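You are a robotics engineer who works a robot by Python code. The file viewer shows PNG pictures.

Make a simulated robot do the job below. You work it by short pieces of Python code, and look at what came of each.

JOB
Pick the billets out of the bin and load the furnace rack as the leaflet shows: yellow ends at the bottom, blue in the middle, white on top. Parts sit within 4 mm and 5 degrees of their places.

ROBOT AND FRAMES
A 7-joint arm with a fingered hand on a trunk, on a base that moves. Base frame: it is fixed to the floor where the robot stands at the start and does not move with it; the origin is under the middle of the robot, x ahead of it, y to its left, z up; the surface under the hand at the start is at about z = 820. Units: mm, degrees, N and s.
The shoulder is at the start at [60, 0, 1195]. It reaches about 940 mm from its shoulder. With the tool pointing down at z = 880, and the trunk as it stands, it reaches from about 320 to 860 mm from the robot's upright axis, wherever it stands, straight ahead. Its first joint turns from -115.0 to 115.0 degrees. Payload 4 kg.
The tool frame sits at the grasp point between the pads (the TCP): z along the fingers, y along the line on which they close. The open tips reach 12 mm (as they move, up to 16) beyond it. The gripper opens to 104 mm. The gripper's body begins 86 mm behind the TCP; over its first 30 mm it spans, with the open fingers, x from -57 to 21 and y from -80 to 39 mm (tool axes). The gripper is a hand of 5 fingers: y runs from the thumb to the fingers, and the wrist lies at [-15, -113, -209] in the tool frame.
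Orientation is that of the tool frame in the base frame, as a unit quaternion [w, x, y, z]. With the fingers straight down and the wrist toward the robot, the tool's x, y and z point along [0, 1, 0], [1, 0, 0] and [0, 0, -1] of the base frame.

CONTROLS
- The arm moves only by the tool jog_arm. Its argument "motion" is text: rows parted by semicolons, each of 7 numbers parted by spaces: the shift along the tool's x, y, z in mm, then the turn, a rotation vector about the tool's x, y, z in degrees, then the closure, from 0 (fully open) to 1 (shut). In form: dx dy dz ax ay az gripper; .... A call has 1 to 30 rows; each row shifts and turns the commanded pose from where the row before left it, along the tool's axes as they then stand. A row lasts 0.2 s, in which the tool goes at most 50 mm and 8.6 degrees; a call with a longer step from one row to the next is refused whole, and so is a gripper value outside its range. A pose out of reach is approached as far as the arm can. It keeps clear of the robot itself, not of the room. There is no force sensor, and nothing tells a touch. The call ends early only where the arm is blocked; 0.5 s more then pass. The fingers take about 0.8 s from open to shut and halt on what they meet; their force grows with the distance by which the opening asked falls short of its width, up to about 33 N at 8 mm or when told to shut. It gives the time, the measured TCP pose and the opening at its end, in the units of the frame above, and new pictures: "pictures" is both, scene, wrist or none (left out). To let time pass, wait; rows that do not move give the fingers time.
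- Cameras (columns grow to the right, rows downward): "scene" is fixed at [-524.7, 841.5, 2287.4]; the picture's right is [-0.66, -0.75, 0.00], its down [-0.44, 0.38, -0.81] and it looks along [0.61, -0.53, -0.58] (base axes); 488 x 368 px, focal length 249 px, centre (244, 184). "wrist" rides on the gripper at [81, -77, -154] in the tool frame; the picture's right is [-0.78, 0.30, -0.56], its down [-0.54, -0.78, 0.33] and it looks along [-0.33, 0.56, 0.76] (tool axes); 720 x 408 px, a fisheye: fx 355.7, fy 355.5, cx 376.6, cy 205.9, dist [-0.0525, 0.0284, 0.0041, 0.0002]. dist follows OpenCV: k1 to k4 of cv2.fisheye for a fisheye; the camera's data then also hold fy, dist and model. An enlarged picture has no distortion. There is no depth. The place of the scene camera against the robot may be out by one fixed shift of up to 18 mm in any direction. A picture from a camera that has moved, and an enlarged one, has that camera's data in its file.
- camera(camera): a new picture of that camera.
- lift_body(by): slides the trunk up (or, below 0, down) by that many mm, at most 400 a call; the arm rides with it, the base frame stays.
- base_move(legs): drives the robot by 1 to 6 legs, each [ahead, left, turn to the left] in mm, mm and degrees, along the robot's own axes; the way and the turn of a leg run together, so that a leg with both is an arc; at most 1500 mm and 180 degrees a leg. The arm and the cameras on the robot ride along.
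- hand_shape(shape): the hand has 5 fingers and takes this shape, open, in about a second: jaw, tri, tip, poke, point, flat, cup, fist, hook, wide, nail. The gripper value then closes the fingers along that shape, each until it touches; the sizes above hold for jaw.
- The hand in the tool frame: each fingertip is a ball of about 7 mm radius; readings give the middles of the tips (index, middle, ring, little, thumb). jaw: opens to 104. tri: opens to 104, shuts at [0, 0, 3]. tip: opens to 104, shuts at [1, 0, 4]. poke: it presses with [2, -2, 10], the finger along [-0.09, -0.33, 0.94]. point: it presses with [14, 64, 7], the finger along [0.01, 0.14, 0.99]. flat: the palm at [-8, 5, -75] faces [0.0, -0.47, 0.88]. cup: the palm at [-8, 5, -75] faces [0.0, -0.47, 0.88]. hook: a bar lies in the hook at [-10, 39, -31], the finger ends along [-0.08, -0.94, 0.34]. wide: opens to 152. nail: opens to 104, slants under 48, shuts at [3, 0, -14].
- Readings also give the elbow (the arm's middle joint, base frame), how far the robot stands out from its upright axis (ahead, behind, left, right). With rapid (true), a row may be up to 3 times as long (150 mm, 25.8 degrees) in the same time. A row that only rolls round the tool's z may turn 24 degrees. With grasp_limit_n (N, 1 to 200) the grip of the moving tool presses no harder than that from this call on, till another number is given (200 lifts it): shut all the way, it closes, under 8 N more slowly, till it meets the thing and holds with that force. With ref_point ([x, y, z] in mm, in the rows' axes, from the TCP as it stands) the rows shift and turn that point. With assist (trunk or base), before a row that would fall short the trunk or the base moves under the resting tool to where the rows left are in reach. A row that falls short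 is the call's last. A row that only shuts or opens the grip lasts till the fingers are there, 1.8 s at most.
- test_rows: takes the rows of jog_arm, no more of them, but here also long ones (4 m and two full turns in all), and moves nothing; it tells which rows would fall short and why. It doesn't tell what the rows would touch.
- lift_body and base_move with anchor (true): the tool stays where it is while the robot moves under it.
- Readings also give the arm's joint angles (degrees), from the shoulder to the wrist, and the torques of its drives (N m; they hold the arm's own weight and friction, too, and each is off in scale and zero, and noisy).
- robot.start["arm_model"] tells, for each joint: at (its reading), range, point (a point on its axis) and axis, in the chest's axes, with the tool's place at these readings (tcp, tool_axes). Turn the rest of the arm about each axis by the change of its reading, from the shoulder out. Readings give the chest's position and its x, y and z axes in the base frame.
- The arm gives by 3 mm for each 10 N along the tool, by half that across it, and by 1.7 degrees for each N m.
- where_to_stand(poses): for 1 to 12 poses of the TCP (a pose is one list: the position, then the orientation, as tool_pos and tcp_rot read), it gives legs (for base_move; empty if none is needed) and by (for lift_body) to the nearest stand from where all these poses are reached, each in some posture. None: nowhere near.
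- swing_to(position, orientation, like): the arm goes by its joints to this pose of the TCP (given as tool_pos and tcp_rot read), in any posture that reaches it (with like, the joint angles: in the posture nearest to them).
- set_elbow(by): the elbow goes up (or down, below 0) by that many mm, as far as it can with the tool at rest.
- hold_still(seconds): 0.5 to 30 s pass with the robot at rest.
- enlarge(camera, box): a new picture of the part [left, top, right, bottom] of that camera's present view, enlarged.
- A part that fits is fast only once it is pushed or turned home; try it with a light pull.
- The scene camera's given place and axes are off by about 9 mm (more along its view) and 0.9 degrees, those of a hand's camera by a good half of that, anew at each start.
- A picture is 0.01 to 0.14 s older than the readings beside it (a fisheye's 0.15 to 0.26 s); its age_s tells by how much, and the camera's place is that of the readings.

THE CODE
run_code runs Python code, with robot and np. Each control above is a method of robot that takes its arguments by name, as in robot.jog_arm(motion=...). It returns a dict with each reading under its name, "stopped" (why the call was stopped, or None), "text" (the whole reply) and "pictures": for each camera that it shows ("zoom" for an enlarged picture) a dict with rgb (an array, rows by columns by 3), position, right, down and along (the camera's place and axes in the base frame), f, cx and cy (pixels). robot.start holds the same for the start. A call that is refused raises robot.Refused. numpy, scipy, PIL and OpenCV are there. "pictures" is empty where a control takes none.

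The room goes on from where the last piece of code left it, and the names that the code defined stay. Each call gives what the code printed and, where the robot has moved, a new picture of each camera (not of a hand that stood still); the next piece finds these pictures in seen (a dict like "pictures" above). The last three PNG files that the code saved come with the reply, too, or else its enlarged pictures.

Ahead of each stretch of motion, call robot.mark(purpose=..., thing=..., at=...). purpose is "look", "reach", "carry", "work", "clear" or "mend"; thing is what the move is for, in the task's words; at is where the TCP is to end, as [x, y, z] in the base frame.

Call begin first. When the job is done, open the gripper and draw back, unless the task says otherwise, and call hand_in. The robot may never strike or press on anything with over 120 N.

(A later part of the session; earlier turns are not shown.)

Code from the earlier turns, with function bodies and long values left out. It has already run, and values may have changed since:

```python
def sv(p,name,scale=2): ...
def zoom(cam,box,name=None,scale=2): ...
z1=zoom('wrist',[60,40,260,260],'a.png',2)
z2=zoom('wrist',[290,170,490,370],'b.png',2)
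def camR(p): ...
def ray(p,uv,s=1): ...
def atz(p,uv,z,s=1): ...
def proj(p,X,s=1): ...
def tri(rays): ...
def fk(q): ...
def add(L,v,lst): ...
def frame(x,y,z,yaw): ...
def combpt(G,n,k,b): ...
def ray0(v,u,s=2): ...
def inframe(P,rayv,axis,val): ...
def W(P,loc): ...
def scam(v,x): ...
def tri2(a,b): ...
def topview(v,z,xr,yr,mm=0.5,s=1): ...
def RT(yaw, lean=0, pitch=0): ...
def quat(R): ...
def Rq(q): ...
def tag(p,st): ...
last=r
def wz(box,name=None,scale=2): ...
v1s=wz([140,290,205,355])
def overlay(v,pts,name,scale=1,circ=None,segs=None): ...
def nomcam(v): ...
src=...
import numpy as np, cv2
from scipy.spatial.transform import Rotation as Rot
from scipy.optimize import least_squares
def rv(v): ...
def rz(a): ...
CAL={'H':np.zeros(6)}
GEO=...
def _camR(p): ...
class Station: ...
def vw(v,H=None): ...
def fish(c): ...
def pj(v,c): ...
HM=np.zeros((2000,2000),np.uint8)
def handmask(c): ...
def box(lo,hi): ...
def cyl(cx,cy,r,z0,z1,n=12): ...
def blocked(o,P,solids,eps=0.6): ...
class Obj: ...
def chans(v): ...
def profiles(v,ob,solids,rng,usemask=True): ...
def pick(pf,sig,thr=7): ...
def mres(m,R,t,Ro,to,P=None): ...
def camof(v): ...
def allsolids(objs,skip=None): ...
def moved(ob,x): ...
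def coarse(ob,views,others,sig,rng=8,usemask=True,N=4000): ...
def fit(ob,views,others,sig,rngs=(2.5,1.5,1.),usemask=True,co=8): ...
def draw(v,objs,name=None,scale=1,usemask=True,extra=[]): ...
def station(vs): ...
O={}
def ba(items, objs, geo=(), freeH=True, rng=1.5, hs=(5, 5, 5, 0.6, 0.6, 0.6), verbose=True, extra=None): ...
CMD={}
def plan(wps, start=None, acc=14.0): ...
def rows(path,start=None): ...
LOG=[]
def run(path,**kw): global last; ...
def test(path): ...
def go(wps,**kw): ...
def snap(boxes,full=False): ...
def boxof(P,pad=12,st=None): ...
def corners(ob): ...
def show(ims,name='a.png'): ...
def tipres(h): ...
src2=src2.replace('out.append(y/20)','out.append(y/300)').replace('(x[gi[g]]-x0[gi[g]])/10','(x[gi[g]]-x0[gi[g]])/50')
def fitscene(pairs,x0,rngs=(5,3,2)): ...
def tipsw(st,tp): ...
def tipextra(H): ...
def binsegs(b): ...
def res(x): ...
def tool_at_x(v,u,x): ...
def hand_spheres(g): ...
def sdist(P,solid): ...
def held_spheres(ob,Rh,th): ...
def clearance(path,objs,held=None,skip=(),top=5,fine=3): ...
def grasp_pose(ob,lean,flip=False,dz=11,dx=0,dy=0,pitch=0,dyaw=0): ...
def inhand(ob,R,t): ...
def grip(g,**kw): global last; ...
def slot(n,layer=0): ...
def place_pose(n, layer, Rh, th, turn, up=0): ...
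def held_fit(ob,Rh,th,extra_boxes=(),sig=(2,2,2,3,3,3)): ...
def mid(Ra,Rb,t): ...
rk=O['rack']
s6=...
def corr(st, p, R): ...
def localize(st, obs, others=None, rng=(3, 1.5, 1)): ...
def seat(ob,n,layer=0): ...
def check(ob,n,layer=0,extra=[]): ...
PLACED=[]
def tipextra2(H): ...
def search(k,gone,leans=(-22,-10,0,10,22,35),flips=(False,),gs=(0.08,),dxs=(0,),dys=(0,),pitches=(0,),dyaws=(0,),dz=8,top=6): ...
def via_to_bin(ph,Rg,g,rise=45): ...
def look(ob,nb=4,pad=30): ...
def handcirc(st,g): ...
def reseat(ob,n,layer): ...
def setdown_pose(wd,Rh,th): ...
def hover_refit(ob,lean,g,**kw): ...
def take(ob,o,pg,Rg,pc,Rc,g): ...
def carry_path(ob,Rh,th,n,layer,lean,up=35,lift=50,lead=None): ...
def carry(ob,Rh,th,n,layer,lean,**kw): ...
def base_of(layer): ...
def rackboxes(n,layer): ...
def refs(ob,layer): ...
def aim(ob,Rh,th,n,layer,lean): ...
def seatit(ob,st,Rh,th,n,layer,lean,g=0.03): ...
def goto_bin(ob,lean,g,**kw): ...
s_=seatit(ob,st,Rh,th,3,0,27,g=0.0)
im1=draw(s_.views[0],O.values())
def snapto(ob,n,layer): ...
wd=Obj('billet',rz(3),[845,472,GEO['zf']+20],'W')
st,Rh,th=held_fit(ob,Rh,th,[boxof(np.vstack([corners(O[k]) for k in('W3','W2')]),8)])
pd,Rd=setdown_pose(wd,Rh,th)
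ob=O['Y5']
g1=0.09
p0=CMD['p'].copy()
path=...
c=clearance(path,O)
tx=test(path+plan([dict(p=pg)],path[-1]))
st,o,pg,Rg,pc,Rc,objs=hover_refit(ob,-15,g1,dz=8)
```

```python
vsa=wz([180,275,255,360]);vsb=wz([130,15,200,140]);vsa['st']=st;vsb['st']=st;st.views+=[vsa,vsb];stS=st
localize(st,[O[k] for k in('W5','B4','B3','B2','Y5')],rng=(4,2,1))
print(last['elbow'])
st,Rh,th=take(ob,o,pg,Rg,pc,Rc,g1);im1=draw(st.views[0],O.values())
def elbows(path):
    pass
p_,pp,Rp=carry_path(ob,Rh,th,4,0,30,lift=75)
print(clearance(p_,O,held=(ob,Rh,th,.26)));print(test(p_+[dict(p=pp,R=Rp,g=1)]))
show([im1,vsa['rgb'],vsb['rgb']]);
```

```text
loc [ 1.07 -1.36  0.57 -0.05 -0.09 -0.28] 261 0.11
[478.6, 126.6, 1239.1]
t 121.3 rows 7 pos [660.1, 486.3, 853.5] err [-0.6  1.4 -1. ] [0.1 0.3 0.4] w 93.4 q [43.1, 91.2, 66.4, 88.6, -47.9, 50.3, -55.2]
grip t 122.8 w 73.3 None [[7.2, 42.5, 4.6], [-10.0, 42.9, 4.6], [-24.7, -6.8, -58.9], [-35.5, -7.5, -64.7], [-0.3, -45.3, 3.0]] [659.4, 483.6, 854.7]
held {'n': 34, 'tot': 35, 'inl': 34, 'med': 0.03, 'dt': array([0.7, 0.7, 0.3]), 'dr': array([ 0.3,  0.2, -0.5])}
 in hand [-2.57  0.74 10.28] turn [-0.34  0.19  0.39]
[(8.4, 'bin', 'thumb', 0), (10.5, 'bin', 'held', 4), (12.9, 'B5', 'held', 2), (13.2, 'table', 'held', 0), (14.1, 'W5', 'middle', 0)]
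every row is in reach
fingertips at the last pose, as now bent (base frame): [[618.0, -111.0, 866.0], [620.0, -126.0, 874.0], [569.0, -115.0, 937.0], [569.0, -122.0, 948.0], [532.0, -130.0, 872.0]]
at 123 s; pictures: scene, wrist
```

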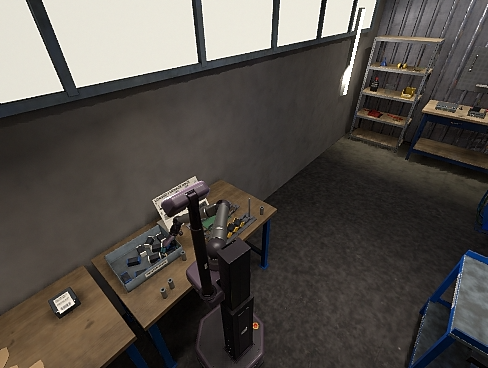

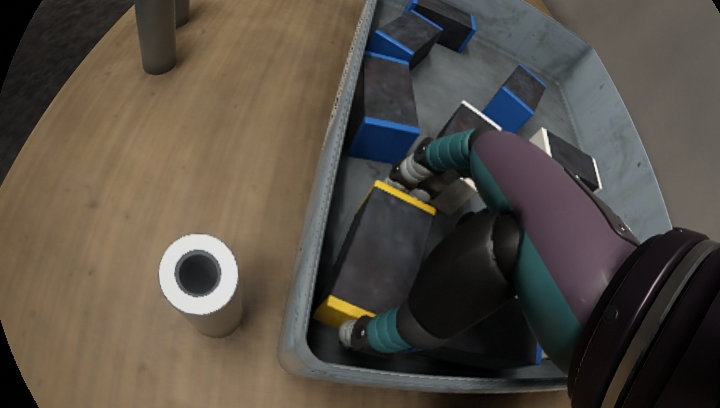

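```python
print(robot.test_rows(motion='; '.join(rows(p_[::2]))))
def chest(): return np.array(last['chest axes']).T,np.array(last['chest position'])
def fkw(q):
    Rc,tc=chest();p,R,pts=fk(q);return Rc@p+tc,Rc@R,pts@Rc.T+tc
def jac(q):
    p,R,pts=fkw(q);J=np.zeros((6,7))
    for i in range(7):
        d=np.array(q,float);d[i]+=0.01;p2,R2,_=fkw(d)
        J[:3,i]=(p2-p)/0.01;J[3:,i]=Rot.from_matrix(R2@R.T).as_rotvec(degrees=True)/0.01*4
    return J,p,R
def emul(path,q0,k0=0.0):
    q=np.array(q0,float);out=[]
    for k in path:
        for it in range(4):
            J,p,R=jac(q);e=np.r_[k['p']-p,Rot.from_matrix(k['R']@R.T).as_rotvec(degrees=True)*4]
            q=q+J.T@np.linalg.solve(J@J.T+0.05*np.eye(6),e)
        out.append(q.copy())
    return np.array(out)
def armclear(qs,objs=None):
    objs=objs or O;res={}
    for i,q in enumerate(qs):
        p,R,pts=fkw(q);P=np.vstack([np.linspace(pts[1],pts[3],12),np.linspace(pts[3],pts[5],14)]);rad=np.r_[np.full(12,55.),np.linspace(55,42,14)]
        for k,o_ in objs.items():
            d=(np.min([sdist(P,s) for s in o_.solids()],0)-rad).min()
            if k not in res or d<res[k][0]: res[k]=(round(float(d)),k,i)
    return sorted(res.values())[:3]
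print('now',armclear([last['joint angles']]),last['elbow'])
qs=emul(p_+[dict(p=pp,R=Rp)],last['joint angles']);print(qs[::3].round(0));print(armclear(qs))
print([ (round(l[0]),np.array(fkw(l[4])[2][3]).round().tolist()) for l in LOG][::2])
```

```text
{'stopped': None, 'text': 'every row is in reach\nfingertips at the last pose, as now bent (base frame): [[619.0, -111.0, 901.0], [621.0, -126.0, 909.0], [569.0, -115.0, 972.0], [569.0, -122.0, 983.0], [532.0, -130.0, 907.0]]', 'every row is in reach': '', 'fingertips at the last pose, as now bent (base frame)': [[619.0, -111.0, 901.0], [621.0, -126.0, 909.0], [569.0, -115.0, 972.0], [569.0, -122.0, 983.0], [532.0, -130.0, 907.0]], 'pictures': {}}
now [(48, 'rack', 0), (70, 'leaf', 0), (111, 'bin', 0)] [489.9, 131.5, 1193.6]
[[ 43.  90.  67.  89. -48.  50. -54.]
 [ 45.  84.  71.  93. -45.  53. -51.]
 [ 53.  74.  75. 102. -44.  50. -42.]
 [ 64.  56.  75. 115. -49.  36. -26.]
 [ 78.  37.  73. 123. -54.  23. -12.]
 [ 91.  39.  69. 120. -59.  18. -18.]
 [ 97.  45.  63. 111. -63.  16. -24.]
 [ 97.  54.  56.  99. -67.  12. -28.]
 [ 90.  59.  39.  95. -72.  -1. -23.]
 [ 81.  64.  25.  91. -65. -12. -27.]]
[(57, 'rack', 0), (70, 'leaf', 0), (121, 'bin', 0)]
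[(7, [383.0, 558.0, 1457.0]), (13, [381.0, 580.0, 1441.0]), (20, [474.0, 185.0, 1374.0]), (35, [502.0, 551.0, 1336.0]), (41, [543.0, 461.0, 1338.0]), (46, [500.0, 556.0, 1335.0]), (56, [459.0, 177.0, 1385.0]), (66, [449.0, 596.0, 1361.0]), (76, [541.0, 306.0, 1355.0]), (86, [481.0, 583.0, 1331.0]), (96, [532.0, 259.0, 1345.0]), (105, [399.0, 556.0, 1448.0]), (112, [498.0, 533.0, 1363.0]), (119, [478.0, 125.0, 1244.0])]
at 123 s; pictures: scene, wrist
```

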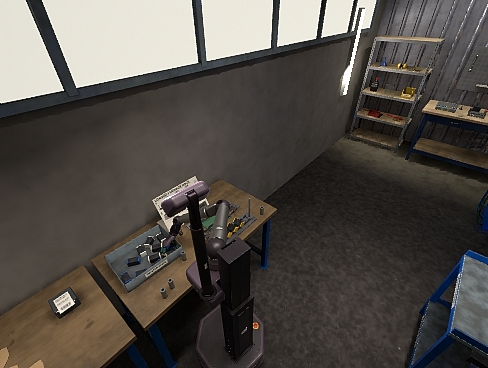

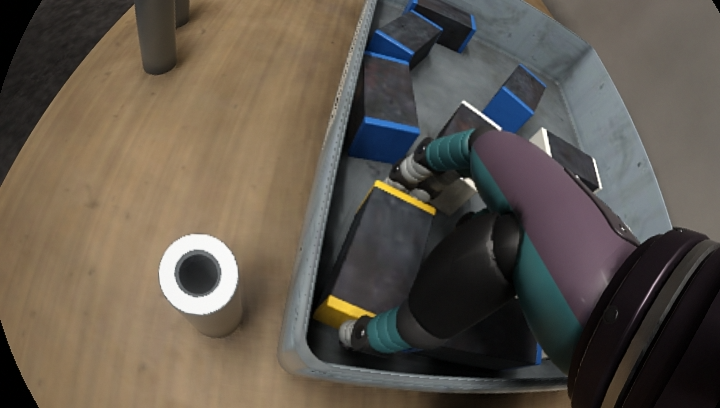

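```python
vsa2=wz([145,220,260,345]);vsa2['st']=st;st.views.append(vsa2);stS2=st
carry(ob,Rh,th,4,0,30,lift=80,lead=[6,5,0])
st,Rh,th=aim(ob,Rh,th,4,0,30);print(last['elbow'])
show([draw(v,O.values()) for v in st.views[:2]]);
```

```text
path [(20.7, 'bin', 'held', 0), (24.7, 'rack', 'held', 21), (34.4, 'Sa', 'held', 0), (35.7, 'Y2', 'held', 21), (35.9, 'rack', 'index', 21)]
seat [(7.7, 'rack', 'index', 1), (17.8, 'Y2', 'index', 1), (39.2, 'table', 'index', 2), (59.6, 'T1', 'middle', 2), (72.4, 'Y4', 'cam', 2)]
every row is in reach
t 129.9 rows 27 pos [578.5, -121.6, 909.0] err [ 5.4  0.8 -1.3] [0.4 0.  0.5] w 68.8 q [89.2, 63.1, 37.7, 92.7, -69.5, -2.5, -27.8]
held {'n': 47, 'tot': 51, 'inl': 47, 'med': 0.07, 'dt': array([ 1. ,  0.6, -1.7]), 'dr': array([4.1, 1.1, 0.2])}
 in hand [-1.37  1.86 11.54] turn [ 0.28  4.26 -0.44]
loc [-0.35 -0.83 -0.06 -0.35  0.26 -0.32] 241 0.17
seat Y5 across/along/up [ 6.3 -0.8 30.6] roll 4.4 yaw 0.4 pitch -0.8
[238.4, 61.8, 1353.8]
at 130 s; pictures: scene, wrist, a.png
```

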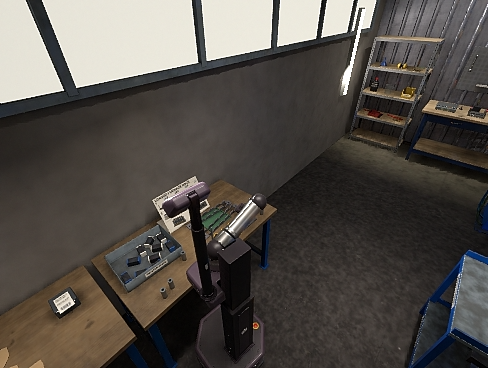

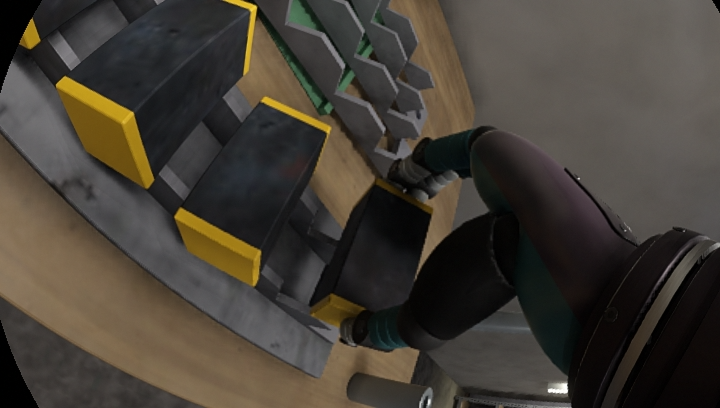

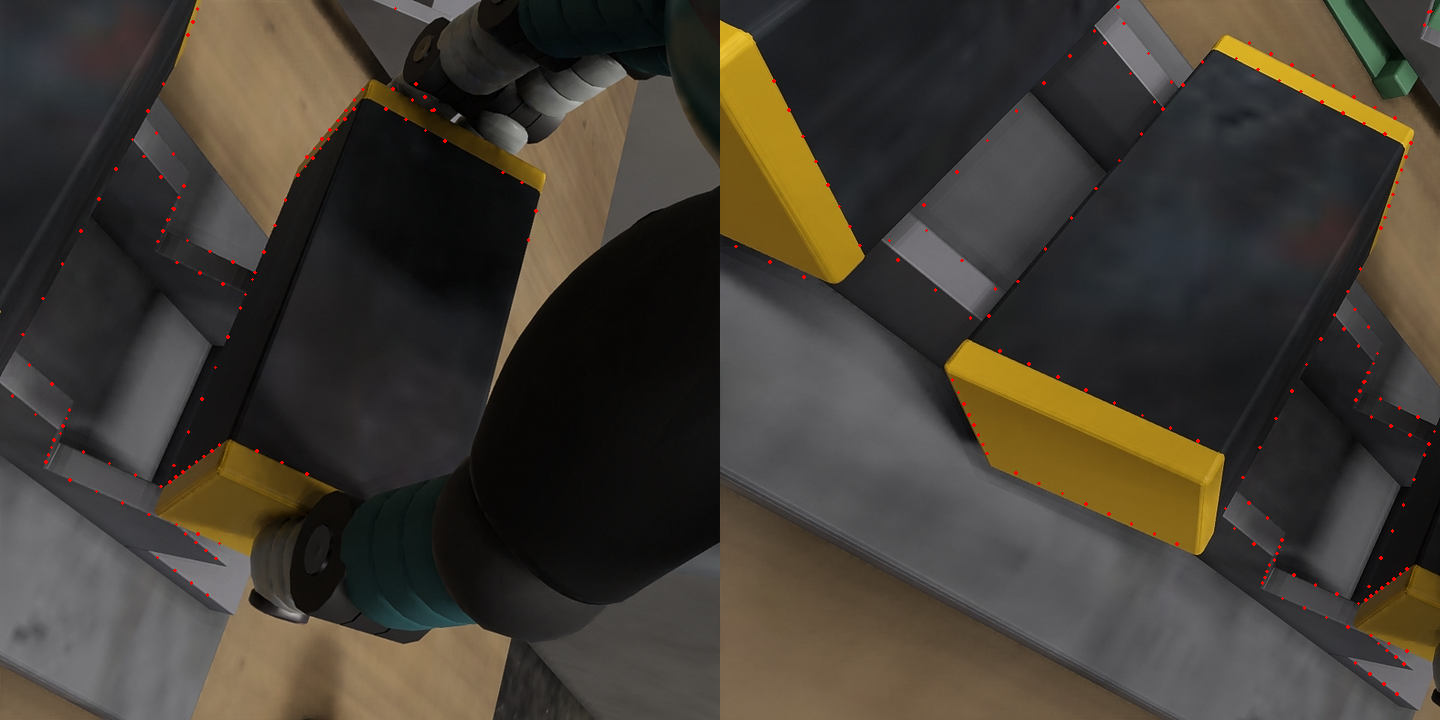

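```python
def localize(st,obs,others=None,rng=(3,1.5,1),upd=True):
    fr=[o_ for o_ in obs if o_ in PLACED];t0={id(o_):o_.t.copy() for o_ in fr};e=np.zeros(len(fr))
    for r_ in rng:
        sol=allsolids(O.values())
        ms=[pick(p,r_*.7) for p in (profiles(v,ob,sol,r_) for ob in obs for v in st.views) if p]
        if not ms: print('no features');return
        def pos(o_,x): return t0[id(o_)]+o_.R[:,0]*x[6+fr.index(o_)] if o_ in fr else o_.t
        f=lambda x: np.r_[np.concatenate([mres(m,*st.cam(None,x[:6]),m['ob'].R,pos(m['ob'],x)) for m in ms]),x[:6]/np.array([1.5,1.5,1.5,.12,.12,.12])*0.6,x[6:]/1.0*0.6]
        s=least_squares(f,np.r_[st.d,e],loss='cauchy',f_scale=.35);st.d=s.x[:6];e=s.x[6:]
        for o_ in fr: o_.t=pos(o_,s.x)
    print('loc',st.d,len(s.fun),np.median(np.abs(s.fun)).round(2),{o_.name:round(float(a),1) for o_,a in zip(fr,e)})
st.d=np.zeros(6);localize(st,refs(ob,0),rng=(4,2.5,1.5,1))
R_,t_=st.tool();ob.R=R_@Rh;ob.t=t_+R_@th;seat(ob,4,0)
for k,n in (('Y4',2),('Y2',3)): seat(O[k],n,0)
show([draw(v,O.values()) for v in st.views[1:3]]);
```

```text
loc [-0.57 -1.21 -0.42 -0.1   0.02 -0.03] 243 0.1 {'Y4': -0.4, 'Y2': -1.0}
seat Y5 across/along/up [ 6.1 -1.1 30.2] roll 4.6 yaw 0.7 pitch -0.5
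seat Y4 across/along/up [-0.5 -0.  -0. ] roll -0.0 yaw 0.0 pitch -0.0
seat Y2 across/along/up [-0.5  0.   0. ] roll -0.0 yaw 0.0 pitch -0.0
at 130 s; pictures: a.png
```

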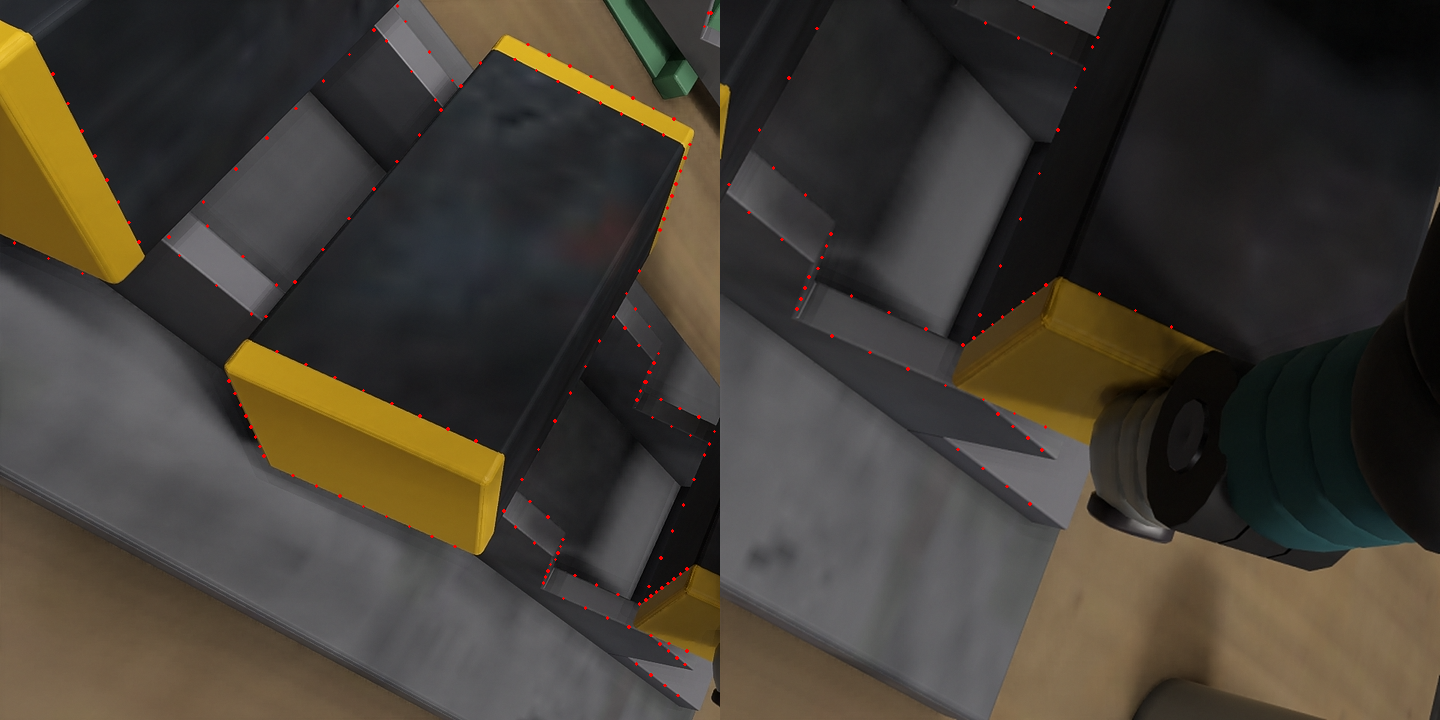

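```python
s_=seatit(ob,st,Rh,th,4,0,34,g=0.02);im1=draw(s_.views[0],O.values());snapto(ob,4,0)
vsd=wz([320,345,470,408]);vsd['st']=s_
show([im1,vsd['rgb']],'a.png')
show([draw(vsa2,[O['Sa']]),draw(vsb,[O['Sb'],O['Sc']])],'b.png')
```

```text
lean 34.5
t 131.5 rows 6 pos [571.2, -121.2, 878.2] err [ 4.5  0.2 -1.2] [0.1 0.2 0.5] w 68.9 q [74.3, 60.4, 15.4, 95.1, -52.0, -21.6, -34.8]
grip t 133.0 w 97.4 None [[8.2, 53.2, 5.7], [-8.3, 57.2, 4.2], [-25.0, -6.7, -56.8], [-36.6, -8.3, -63.7], [-0.1, -58.6, 1.4]] [571.3, -120.1, 878.7]
loc [-0.75 -0.97 -0.29  0.03 -0.01 -0.01] 150 0.09 {'Y4': 0.3, 'Y2': -0.1}
{'n': 74, 'tot': 76, 'inl': 73, 'med': 0.01, 'dt': array([-1.7, -0.8, -0.5]), 'dr': array([0.2, 0. , 0. ])}
seat Y5 across/along/up [-1.8 -0.6 -0.5] roll 0.2 yaw 0.0 pitch 0.0
at 133 s; pictures: scene, wrist, a.png, b.png
```

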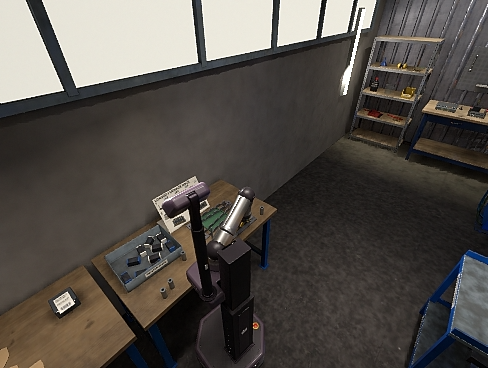

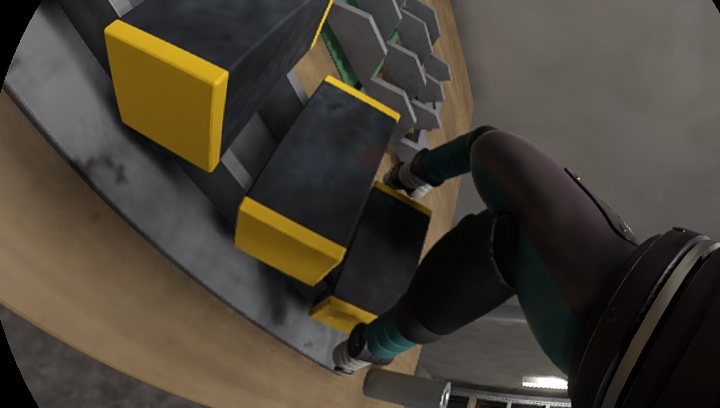

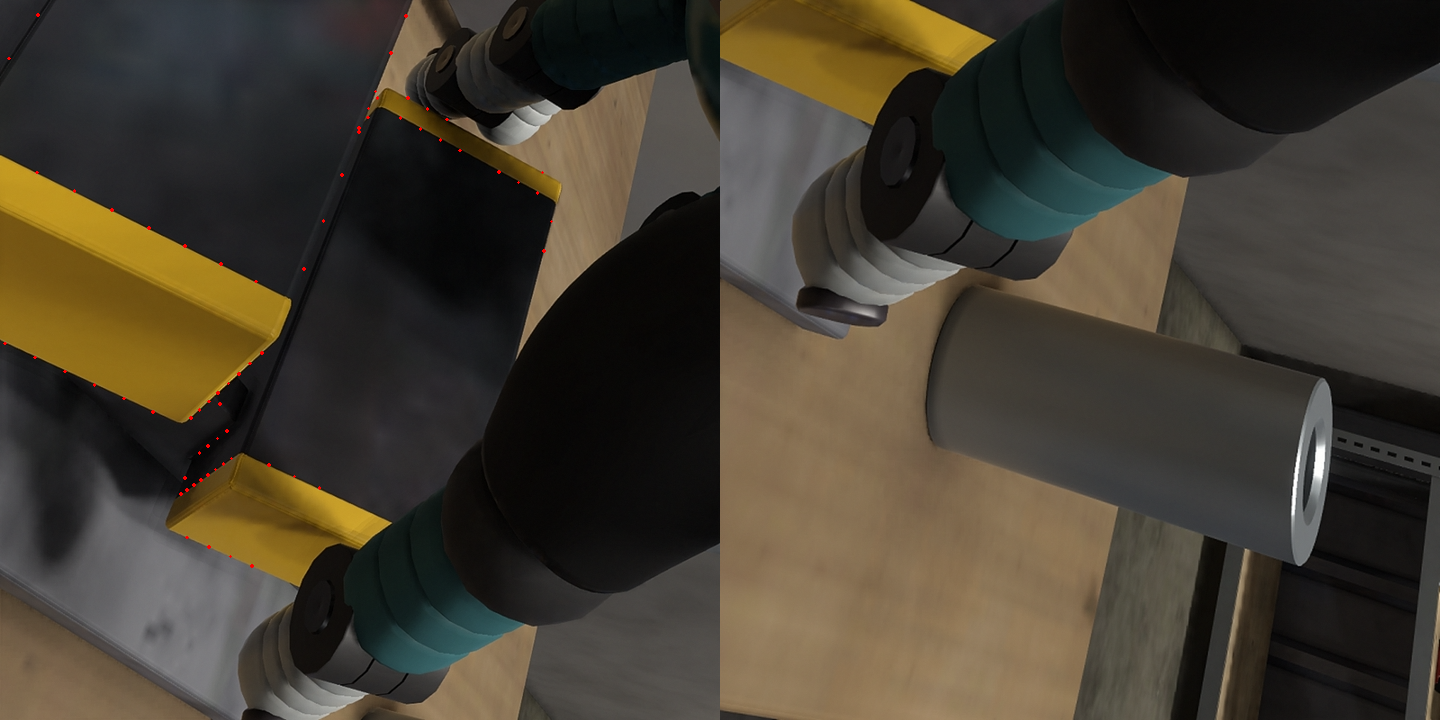

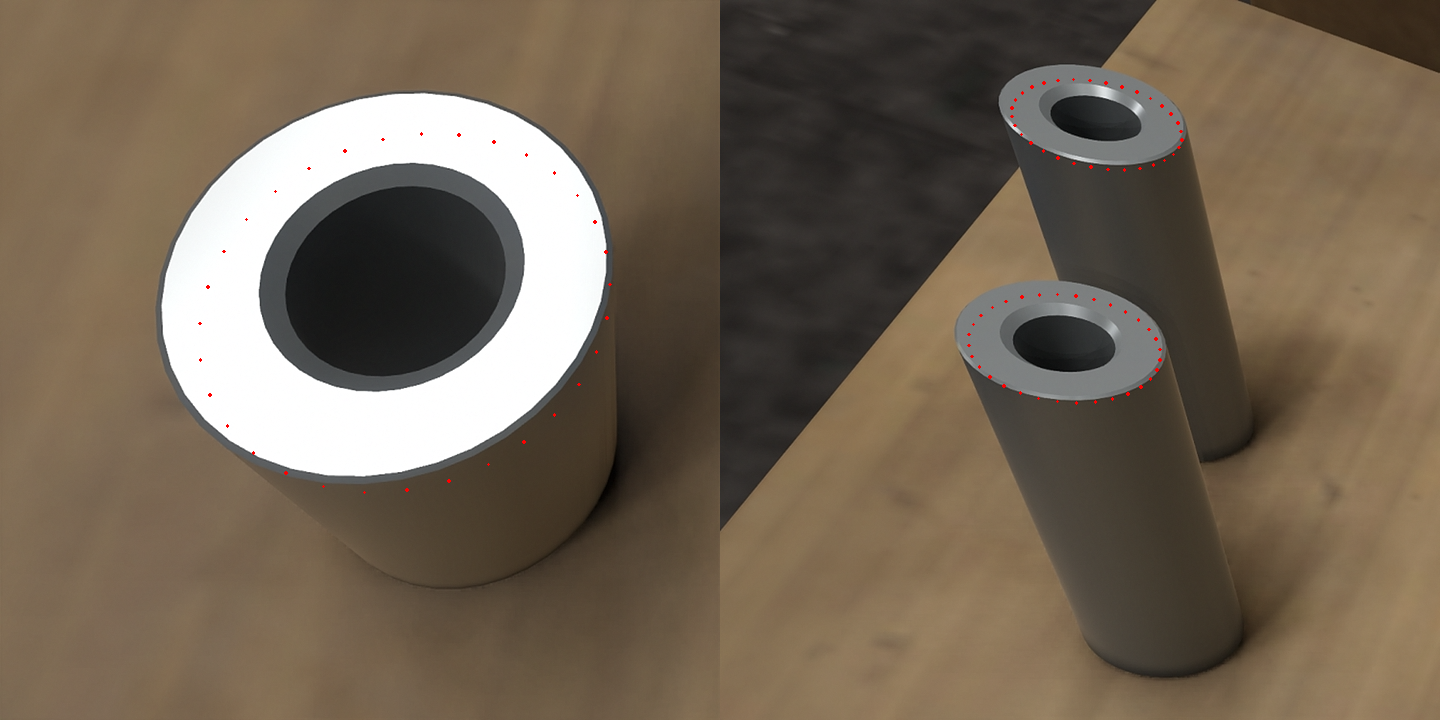

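```python
new_edges='''        elif s.kind=='sleeve':
            circ([0,0,-0.15],G['sr']-0.25,0,32);circ([0,0,0],G['sc'],0,20);circ([0,0,-G['sh']+0.3],G['sr']-0.15,0,32)
            d=o.copy();d[2]=0;D=np.linalg.norm(d);d/=D;w=np.array([-d[1],d[0],0])
            if D>22:
                al=np.arcsin(16/D)
                for e in (-1,1):
                    b=G['sr']*(e*w*np.cos(al)+d*np.sin(al));seg(b,b+[0,0,-G['sh']],-e*w,0,16,0.05)
'''
old_edges="""        elif s.kind=='sleeve':
            circ([0,0,0],G['sr']-0.4,0,32)
"""
cls=src[src.index('class Obj:'):src.index('def chans')].replace(old_edges,new_edges).replace("cyl(0,0,G['sr'],-G['sh'],0)","cyl(0,0,G['sr']-0.3,-G['sh'],0,24)")
ns=dict(globals());exec(cls,ns);Obj.edges=ns['Obj'].edges;Obj.local_solids=ns['Obj'].local_solids
GEO.update(sr=16.,sc=9.4,sh=77.)
localize(stS2,[O[k] for k in('W5','B4','B3')],rng=(4,2,1))
SV={'Sa':[v1s,vsa,vsa2,s6.views[5]],'Sb':[vsb],'Sc':[vsb],'Sd':[z2,vsd]}
SL=[O[k] for k in SV]
for k,vs in SV.items():
    O[k].t[2]=897.5
    print(k,fit(O[k],vs,SL,[3,3,2,0,0,0],co=8,usemask=(k!='Sd')),O[k].t)
sv_H=CAL['H'].copy();saved={id(v['st']):(v['st'],v['st'].d.copy()) for vs in SV.values() for v in vs}
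ba([(O[k],vs,SL) for k,vs in SV.items()],{O[k]:('zs',0) for k in SV} if GEO.setdefault('zs',897.5) else {},geo=('sr','sc','sh','zs'),freeH=False,rng=1.5)
for s__,d in saved.values(): print(s__.d-d,end=' ');s__.d=d
CAL['H']=sv_H
print([O[k].t for k in SV])
show([draw(vsa2,SL),draw(vsd,SL,usemask=False)],'a.png');show([draw(vsb,SL),draw(s6.views[5],SL)],'b.png')
```

```text
loc [ 1.09 -1.28 -0.63 -0.01 -0.01  0.01] 18 0.06 {}
Sa {'n': 327, 'tot': 353, 'inl': 304, 'med': 0.2, 'dt': array([-0.6,  0.1, -1. ]), 'dr': array([0., 0., 0.])} [580.54 432.9  896.51]
Sb {'n': 95, 'tot': 102, 'inl': 92, 'med': 0.09, 'dt': array([ 0.5, -0.7,  0.3]), 'dr': array([0., 0., 0.])} [446.77 600.   897.79]
Sc {'n': 80, 'tot': 85, 'inl': 76, 'med': 0.13, 'dt': array([ 0.3, -0.8,  0.3]), 'dr': array([0., 0., 0.])} [419.05 662.97 897.77]
Sd {'n': 176, 'tot': 205, 'inl': 168, 'med': 0.19, 'dt': array([ 0.5,  1.6, -1.8]), 'dr': array([0., 0., 0.])} [ 548.21 -300.87  895.66]
H [ 1.38 -8.62 -1.44 -0.08  0.25  0.14] sd [0. 0. 0. 0. 0. 0.] {'sr': (16.7, np.float64(3.59)), 'sc': (9.74, np.float64(2.12)), 'sh': (77.54, np.float64(0.27)), 'zs': (896.18, np.float64(0.62))} n 618 med 0.18
[-0.07  0.52  0.5   0.01  0.01  0.01] [-0.42  0.94 -0.54  0.03  0.06  0.3 ] [-0.    0.54 -0.04  0.04  0.03  0.02] [ 0.12  1.26 -0.84 -0.02  0.03  0.02] [0.13 0.53 0.48 0.05 0.02 0.05] [ 0.44  1.02  0.38 -0.01  0.01 -0.  ] [array([580.39, 433.48, 896.19]), array([444.52, 601.17, 896.16]), array([416.3 , 664.43, 896.22]), array([ 548.67, -300.02,  896.13])]
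at 133 s; pictures: a.png, b.png
```

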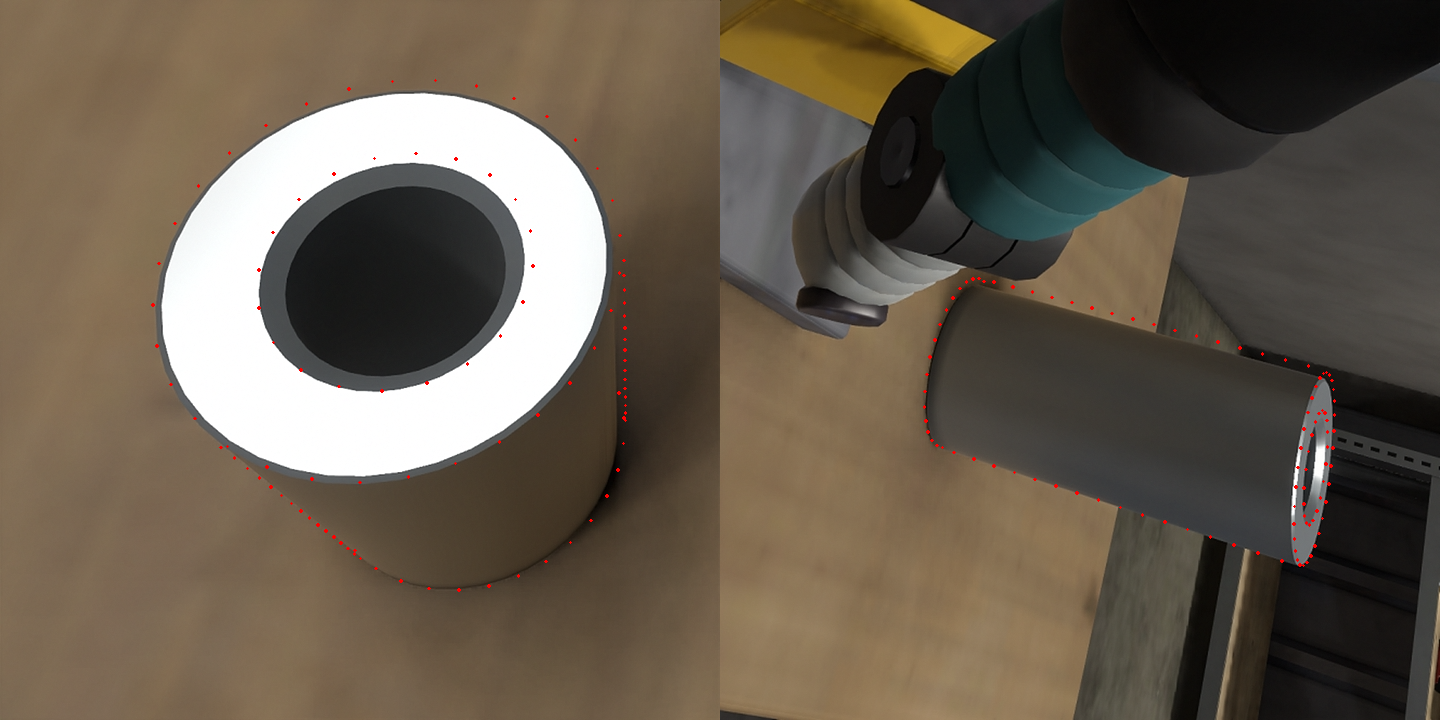

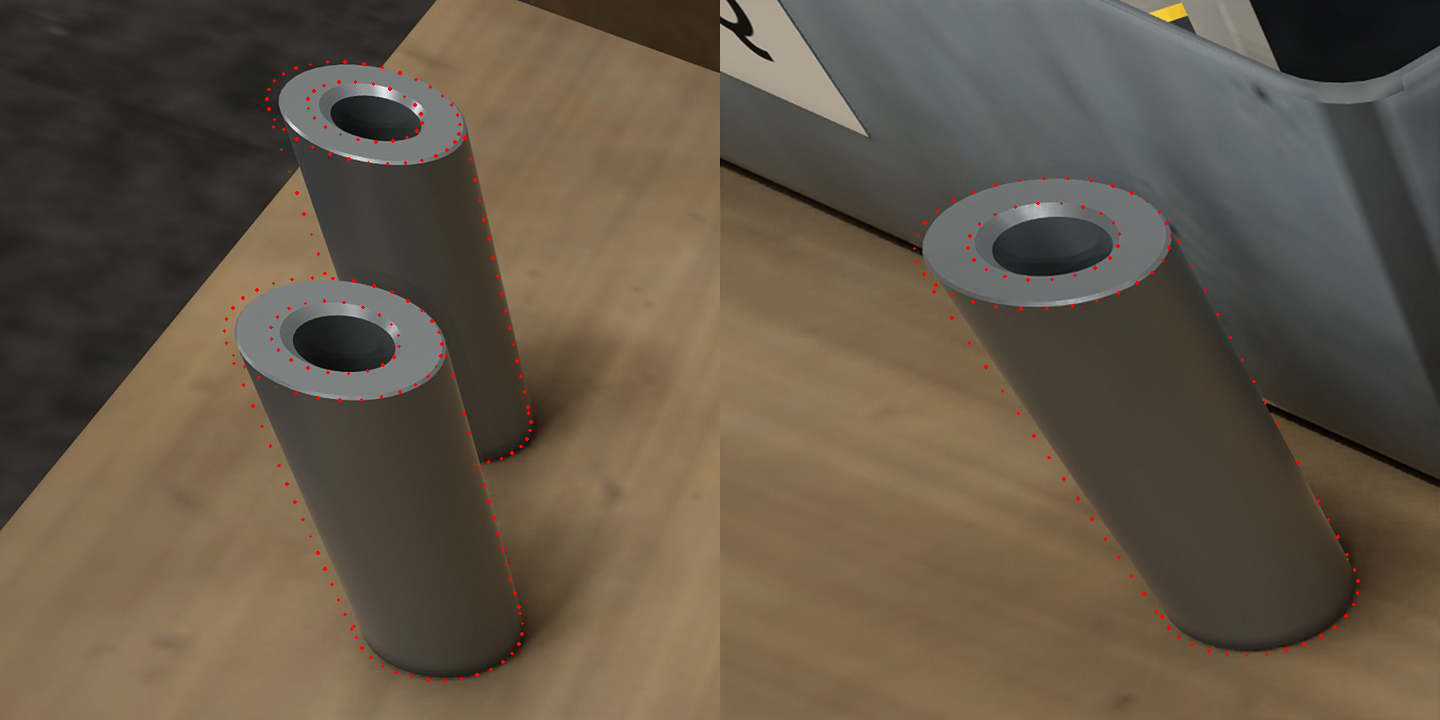

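```python
src2=src2.replace("            if md!='free':","            if o.kind=='sleeve': out.append([y[5]*100])\n            if md!='free':");exec(src2)
GEO.update(sr=16.,sc=9.4,sh=77.)
for k,vs in SV.items():
    O[k].R=np.eye(3);O[k].t[2]=896.5;fit(O[k],vs,SL,[3,3,2,0,0,0],co=6,usemask=(k!='Sd'))
ba([(O[k],vs,SL) for k,vs in SV.items()],{O[k]:('zs',0) for k in SV},geo=('sr','sc','sh','zs'),freeH=False,rng=1.5)
for s__,d in saved.values(): s__.d=d
CAL['H']=sv_H
for k in SV: O[k].R=np.eye(3)
print([O[k].t for k in SV])
def postpt(side,z): return rk.R@np.array([0,side*205.,z])+rk.t
print(postpt(1,-2),postpt(-1,-2))
sh_=np.array([234,372,1195.])
def sleeve_pose(top,yaw,lean,dz=-20,pitch=0):
    R=RT(yaw,lean,pitch);return top+[0,0,dz]-R@[0,0,3.5],R
for side,sk in ((-1,'Sd'),(1,'Sa')):
  print(side,sk)
  for yaw in (-90,-60,-30,8,40,70):
    row=[]
    for lean in (-60,-45,-30,30,45,60):
        top=postpt(side,-2+GEO['sh']);p,R=sleeve_pose(top,yaw,lean)
        c=clearance([dict(p=p+[0,0,120],R=R,g=.7),dict(p=p,R=R,g=.7),dict(p=p,R=R,g=.5)],{k:O[k] for k in('rack','Y1','Y5','Y2','Y3','T1')},fine=6)[0]
        p2,_=sleeve_pose(O[sk].t,yaw,lean);c2=clearance([dict(p=p2,R=R,g=.5)],{k:O[k] for k in('rack','bin','Y5','T1')},fine=1)[0]
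        wd_=lambda p:int(np.linalg.norm(p+R@[-15,-113,-209]-sh_))
        row.append(f'{lean}:{c[0]:.0f}{c[2][:3]}/{c2[0]:.0f} w{wd_(p)},{wd_(p2)}')
    print(yaw,' | '.join(row))
```

```text
H [ 1.38 -8.62 -1.44 -0.08  0.25  0.14] sd [0. 0. 0. 0. 0. 0.] {'sr': (15.93, np.float64(0.05)), 'sc': (9.27, np.float64(0.06)), 'sh': (77.45, np.float64(0.26)), 'zs': (896.36, np.float64(0.62))} n 618 med 0.2
[array([580.39, 433.51, 896.18]), array([445.13, 600.48, 896.46]), array([417.06, 663.53, 896.46]), array([ 548.4 , -299.34,  896.34])]
[528.28 216.19 837.13] [ 582.88 -190.15  837.41]
-1 Sd
-90 -60:8mid/36 w518,614 | -45:8thu/41 w512,606 | -30:8thu/18 w519,608 | 30:-14rin/-3 w639,702 | 45:-11lit/27 w678,736 | 60:4rin/9 w714,769
-60 -60:8mid/36 w610,712 | -45:8thu/41 w588,688 | -30:8thu/43 w570,667 | 30:-14rin/-34 w570,639 | 45:-11lit/-31 w588,649 | 60:4rin/-8 w610,666
-30 -60:8mid/36 w719,821 | -45:8thu/41 w686,786 | -30:8thu/43 w650,748 | 30:-14rin/17 w529,608 | 45:-11lit/-3 w519,592 | 60:4rin/-13 w521,588
8 -60:8ind/36 w837,933 | -45:8ind/41 w797,893 | -30:8thu/43 w750,846 | 30:-14rin/36 w545,636 | 45:-11lit/20 w509,599 | 60:4rin/12 w490,577
40 -60:8ind/36 w895,983 | -45:8thu/41 w856,945 | -30:8thu/43 w810,900 | 30:-14rin/44 w608,704 | 45:-11lit/42 w572,670 | 60:3ind/40 w551,650
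70 -60:8ind/36 w906,984 | -45:8thu/41 w872,952 | -30:8thu/43 w834,916 | 30:-14rin/44 w682,779 | 45:-11lit/42 w660,760 | 60:4ind/40 w650,752
1 Sa
-90 -60:5mid/30 w235,324 | -45:7mid/29 w213,311 | -30:8thu/28 w218,319 | 30:-14rin/1 w404,489 | 45:-11lit/-11 w457,540 | 60:4rin/-12 w506,586
-60 -60:-0rin/14 w267,265 | -45:4mid/12 w233,246 | -30:8mid/10 w217,255 | 30:-14rin/-10 w336,442 | 45:-11lit/-10 w385,496 | 60:4rin/-13 w431,545
-30 -60:-16lit/2 w351,276 | -45:-3lit/0 w310,246 | -30:8thu/-0 w274,236 | 30:-14rin/-10 w266,377 | 45:-11lit/-10 w301,428 | 60:4rin/-16 w341,476
8 -60:-17lit/-20 w465,373 | -45:-5lit/-10 w420,333 | -30:8thu/-10 w372,297 | 30:-14rin/-9 w216,290 | 45:-11lit/-9 w217,324 | 60:4rin/-11 w240,364
40 -60:-11lit/-11 w541,471 | -45:2lit/-10 w496,426 | -30:8thu/-10 w445,379 | 30:-14rin/-5 w241,244 | 45:-11lit/-2 w219,251 | 60:4rin/0 w224,276
70 -60:7thu/-17 w583,548 | -45:8thu/-10 w540,502 | -30:8thu/-10 w492,451 | 30:-14rin/10 w304,254 | 45:-11lit/11 w284,236 | 60:4rin/13 w285,245
at 133 s; pictures: none, as the robot has not moved
```

```python
GEO.update(sr=15.95,sc=9.3,sh=77.5)
ob=O['Sd'];g1=0.48;LS=-32
pg,Rg=sleeve_pose(ob.t,-70,LS,dz=-22);p0=CMD['p'].copy()
path=plan([dict(p=p0+[0,0,50],v=25,b=20),dict(p=[500,-135,985],R=mid(CMD['R'],Rg,.3),g=.25,b=50),dict(p=[485,-245,985],R=mid(CMD['R'],Rg,.8),g=g1,b=50),dict(p=pg+[-5,2,60],R=Rg)])
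c=clearance(path[2:],O);print(c);full=path+plan([dict(p=pg)],path[-1]);print(clearance(full[-5:],O));tx=test(full);print(tx)
qs=emul(full,last['joint angles']);print(qs[::3].round(0));print(armclear(qs))
```

```text
[(21.3, 'Y5', 'index', 0), (25.3, 'Sd', 'middle', 16), (26.7, 'rack', 'middle', 6), (50.8, 'Y2', 'index', 0), (70.8, 'T1', 'middle', 0)]
[(9.7, 'Sd', 'index', 2), (40.7, 'table', 'middle', 4), (52.7, 'rack', 'thumb', 4), (95.0, 'Y5', 'thumb', 4), (164.5, 'Y2', 'thumb', 4)]
every row is in reach
fingertips at the last pose, as now bent (base frame): [[578.0, -346.0, 875.0], [567.0, -356.0, 867.0], [501.0, -311.0, 910.0], [488.0, -315.0, 909.0], [532.0, -244.0, 873.0]]
[[ 75.  59.  16.  96. -52. -21. -34.]
 [ 81.  53.  23.  98. -59. -15. -26.]
 [101.  55.  43. 100. -74.  -4.  -6.]
 [115.  68.  63.  94. -69.  14.  -7.]
 [114.  75.  66.  81. -58.  22.  -2.]
 [108.  81.  66.  65. -51.  26.   7.]
 [ 99.  88.  66.  51. -47.  29.  13.]
 [ 97.  94.  66.  46. -47.  27.   8.]]
[(110, 'Sd', 22), (145, 'rack', 22), (151, 'Y4', 0)]
at 133 s; pictures: scene, wrist
```

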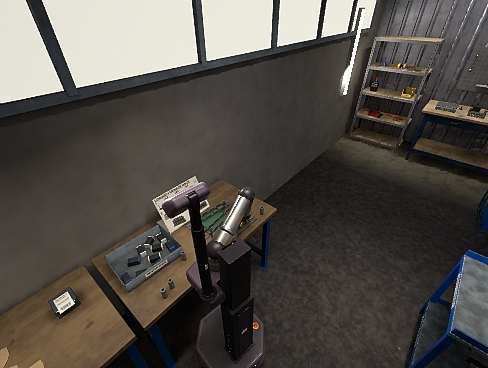

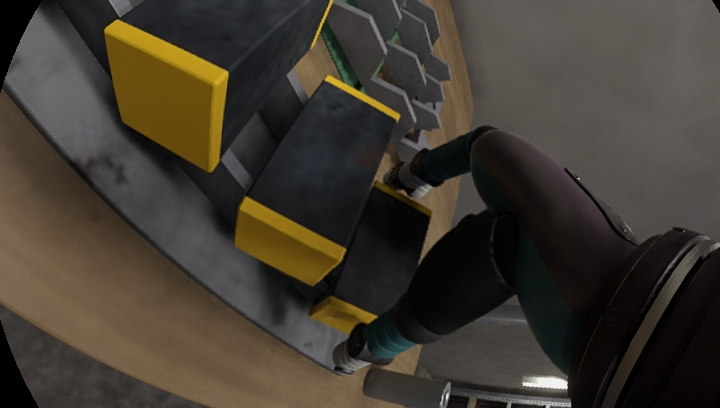

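```python
robot.mark(purpose='reach',thing='sleeve for the right post',at=pg.round().tolist())
run(path)
def slpts(ob): return np.array([[x,y,z] for x in(-18,18) for y in(-18,18) for z in(2,-80)])@ob.R.T+ob.t
def look_sleeve(ob,extra=[]):
    st=snap([boxof(slpts(ob),15)]+extra);o=ob.copy()
    print(ob.name,fit(o,st.views[:1],[q for q in O.values() if q is not ob],[3,3,2,0,0,0],co=6));return st,o
st,o=look_sleeve(ob);print(last['elbow'])
vp=wz(list(map(int,boxof(np.array([postpt(-1,0),postpt(-1,190)]),40))));vp['st']=st
show([draw(st.views[0],[o]),draw(vp,O.values())]);
```

```text
t 137.5 rows 19 pos [546.4, -297.9, 935.8] err [ 4.7  0.1 -1.5] [ 0.2 -0.1  0.3] w 54.3 q [96.6, 83.6, 56.1, 50.8, -30.9, 26.5, 5.0]
Sd {'n': 44, 'tot': 52, 'inl': 41, 'med': 0.09, 'dt': array([-0.8, -2.2, -2.5]), 'dr': array([0., 0., 0.])}
[194.8, 26.6, 1235.0]
at 138 s; pictures: scene, wrist, a.png
```

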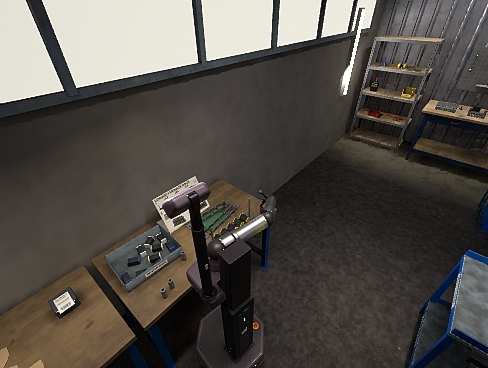

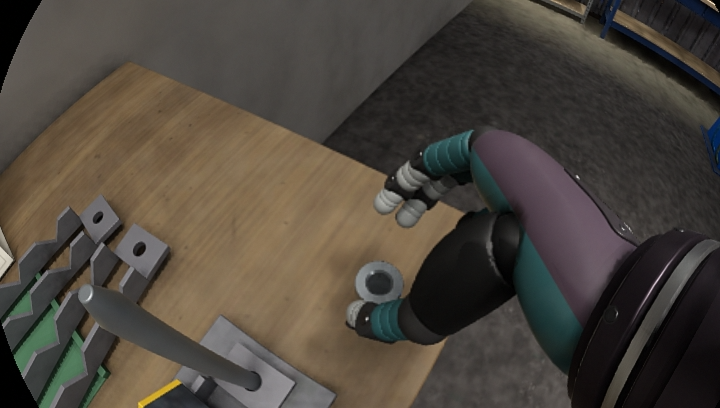

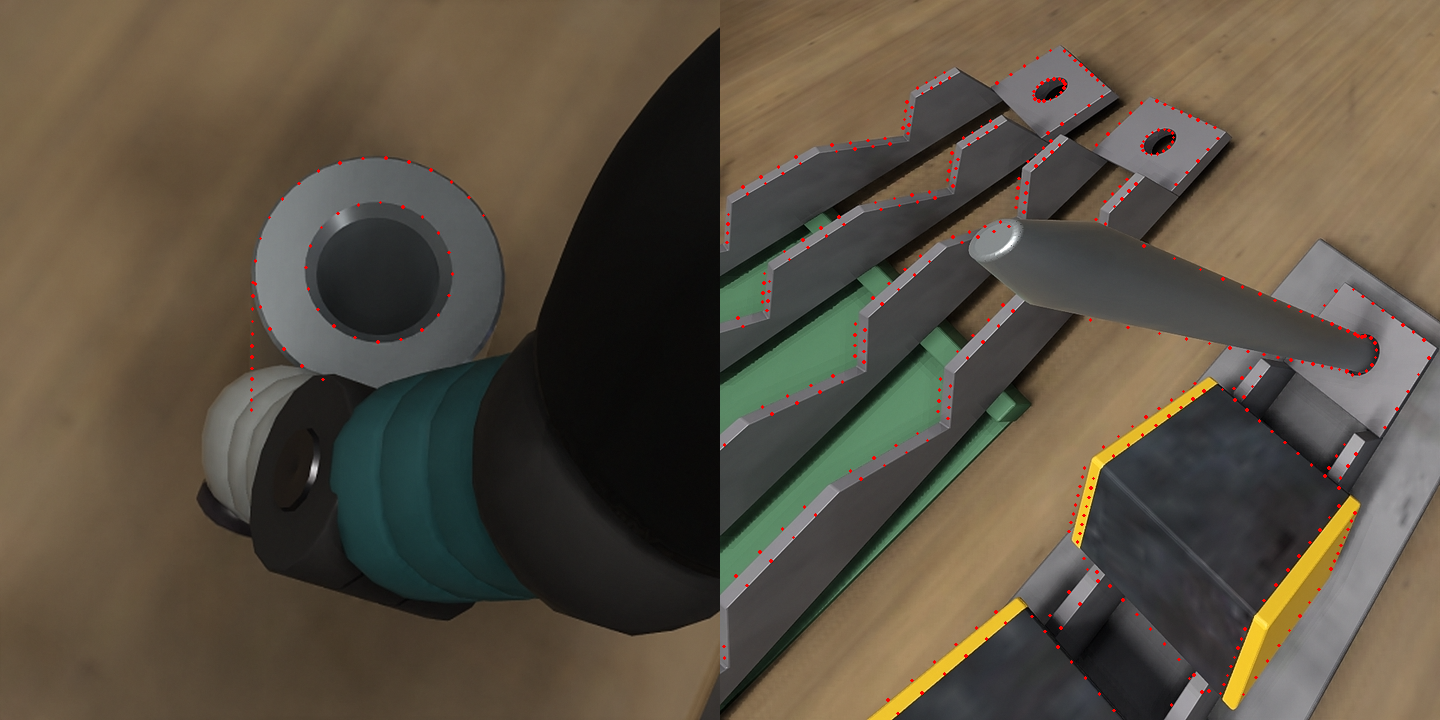

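```python
st.views.append(vp);localize(st,[rk,O['T1'],O['T2'],O['Y5'],O['Y2']],rng=(4,2,1));stD=st
o=ob.copy();print(fit(o,st.views[:1],[],[3,3,0,0,0,0],co=6),o.t);seat(O['Y5'],4)
print('post tip',tri([ray(vw(vp),(994-720,243)),(postpt(-1,0),np.array([0,0,1.]))]), tri([ray(vw(z1),(472,325),2),(postpt(1,0),np.array([0,0,1.]))]))
ob.t=o.t;pg,Rg=sleeve_pose(ob.t,-70,LS,dz=-22);pc,Rc=corr(st,pg,Rg)
run(plan([dict(p=pc+[0,0,35],R=Rc,v=25,b=10),dict(p=pc,v=12)]))
grip(1,grasp_limit_n=18)
Rh,th=inhand(ob,Rg,pg)
HM0=HM.copy()
HM2=np.zeros_like(HM);cv2.fillPoly(HM2,[np.array([(368,200),(390,165),(418,133),(480,118),(1000,-100),(1200,900),(560,900),(555,365),(515,310),(440,355),(385,350),(345,335),(345,290),(362,272),(395,280),(405,260),(438,226),(460,208),(430,215),(410,240),(372,232)])+600],1)
def held_sleeve(ob,Rh,th,extra=[],sig=(2,2,2,3,3,0)):
    R=Rq(last['tcp_rot']);t=np.array(last['tool_pos']);ob.R=R@Rh;ob.t=t+R@th
    st=snap([boxof(slpts(ob),12)]+list(extra));R,t=st.tool();ob.R=R@Rh;ob.t=t+R@th
    HM[:]=HM2;print('held',fit(ob,st.views[:1],[],sig,co=5));im=draw(st.views[0],[ob]);HM[:]=HM0
    a,b=inhand(ob,R,t);print(' in hand',b,'tilt',np.degrees(ob.R[:2,2]).round(2))
    return st,a,b,im
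st,Rh,th,im=held_sleeve(ob,Rh,th);show([im])
```

```text
loc [ 0.69  0.66  1.51 -0.12  0.19  0.06] 423 0.09 {'Y5': -0.2, 'Y2': -0.1}
{'n': 44, 'tot': 51, 'inl': 39, 'med': 0.09, 'dt': array([-0.4, -1.2,  0. ]), 'dr': array([0., 0., 0.])} [ 547.96 -300.57  896.34]
seat Y5 across/along/up [-1.9 -0.  -0. ] roll -0.0 yaw 0.0 pitch -0.0
post tip (array([ 582.78, -189.91, 1031.7 ]), [0.3, 0.3]) (array([ 528.23,  216.23, 1031.37]), [0.1, 0.1])
t 139.6 rows 7 pos [543.3, -300.9, 874.3] err [ 3.3  0.2 -3.6] [0.4 0.1 0.3] w 54.3 q [95.6, 91.5, 58.2, 45.9, -33.5, 25.0, 1.6]
grip t 141.3 w 24.2 None [[9.0, 17.1, 4.9], [-8.7, 17.5, 3.8], [-24.8, -7.2, -56.8], [-36.1, -8.3, -63.3], [0.3, -22.6, 2.6]] [543.4, -301.0, 874.1]
held {'n': 42, 'tot': 50, 'inl': 37, 'med': 0.07, 'dt': array([ 0.3, -0.2,  0.6]), 'dr': array([-0.7, -0.7, -0. ])}
 in hand [ 12.12   0.31 -15.59] tilt [-0.74  0.28]
at 141 s; pictures: scene, wrist, a.png
```

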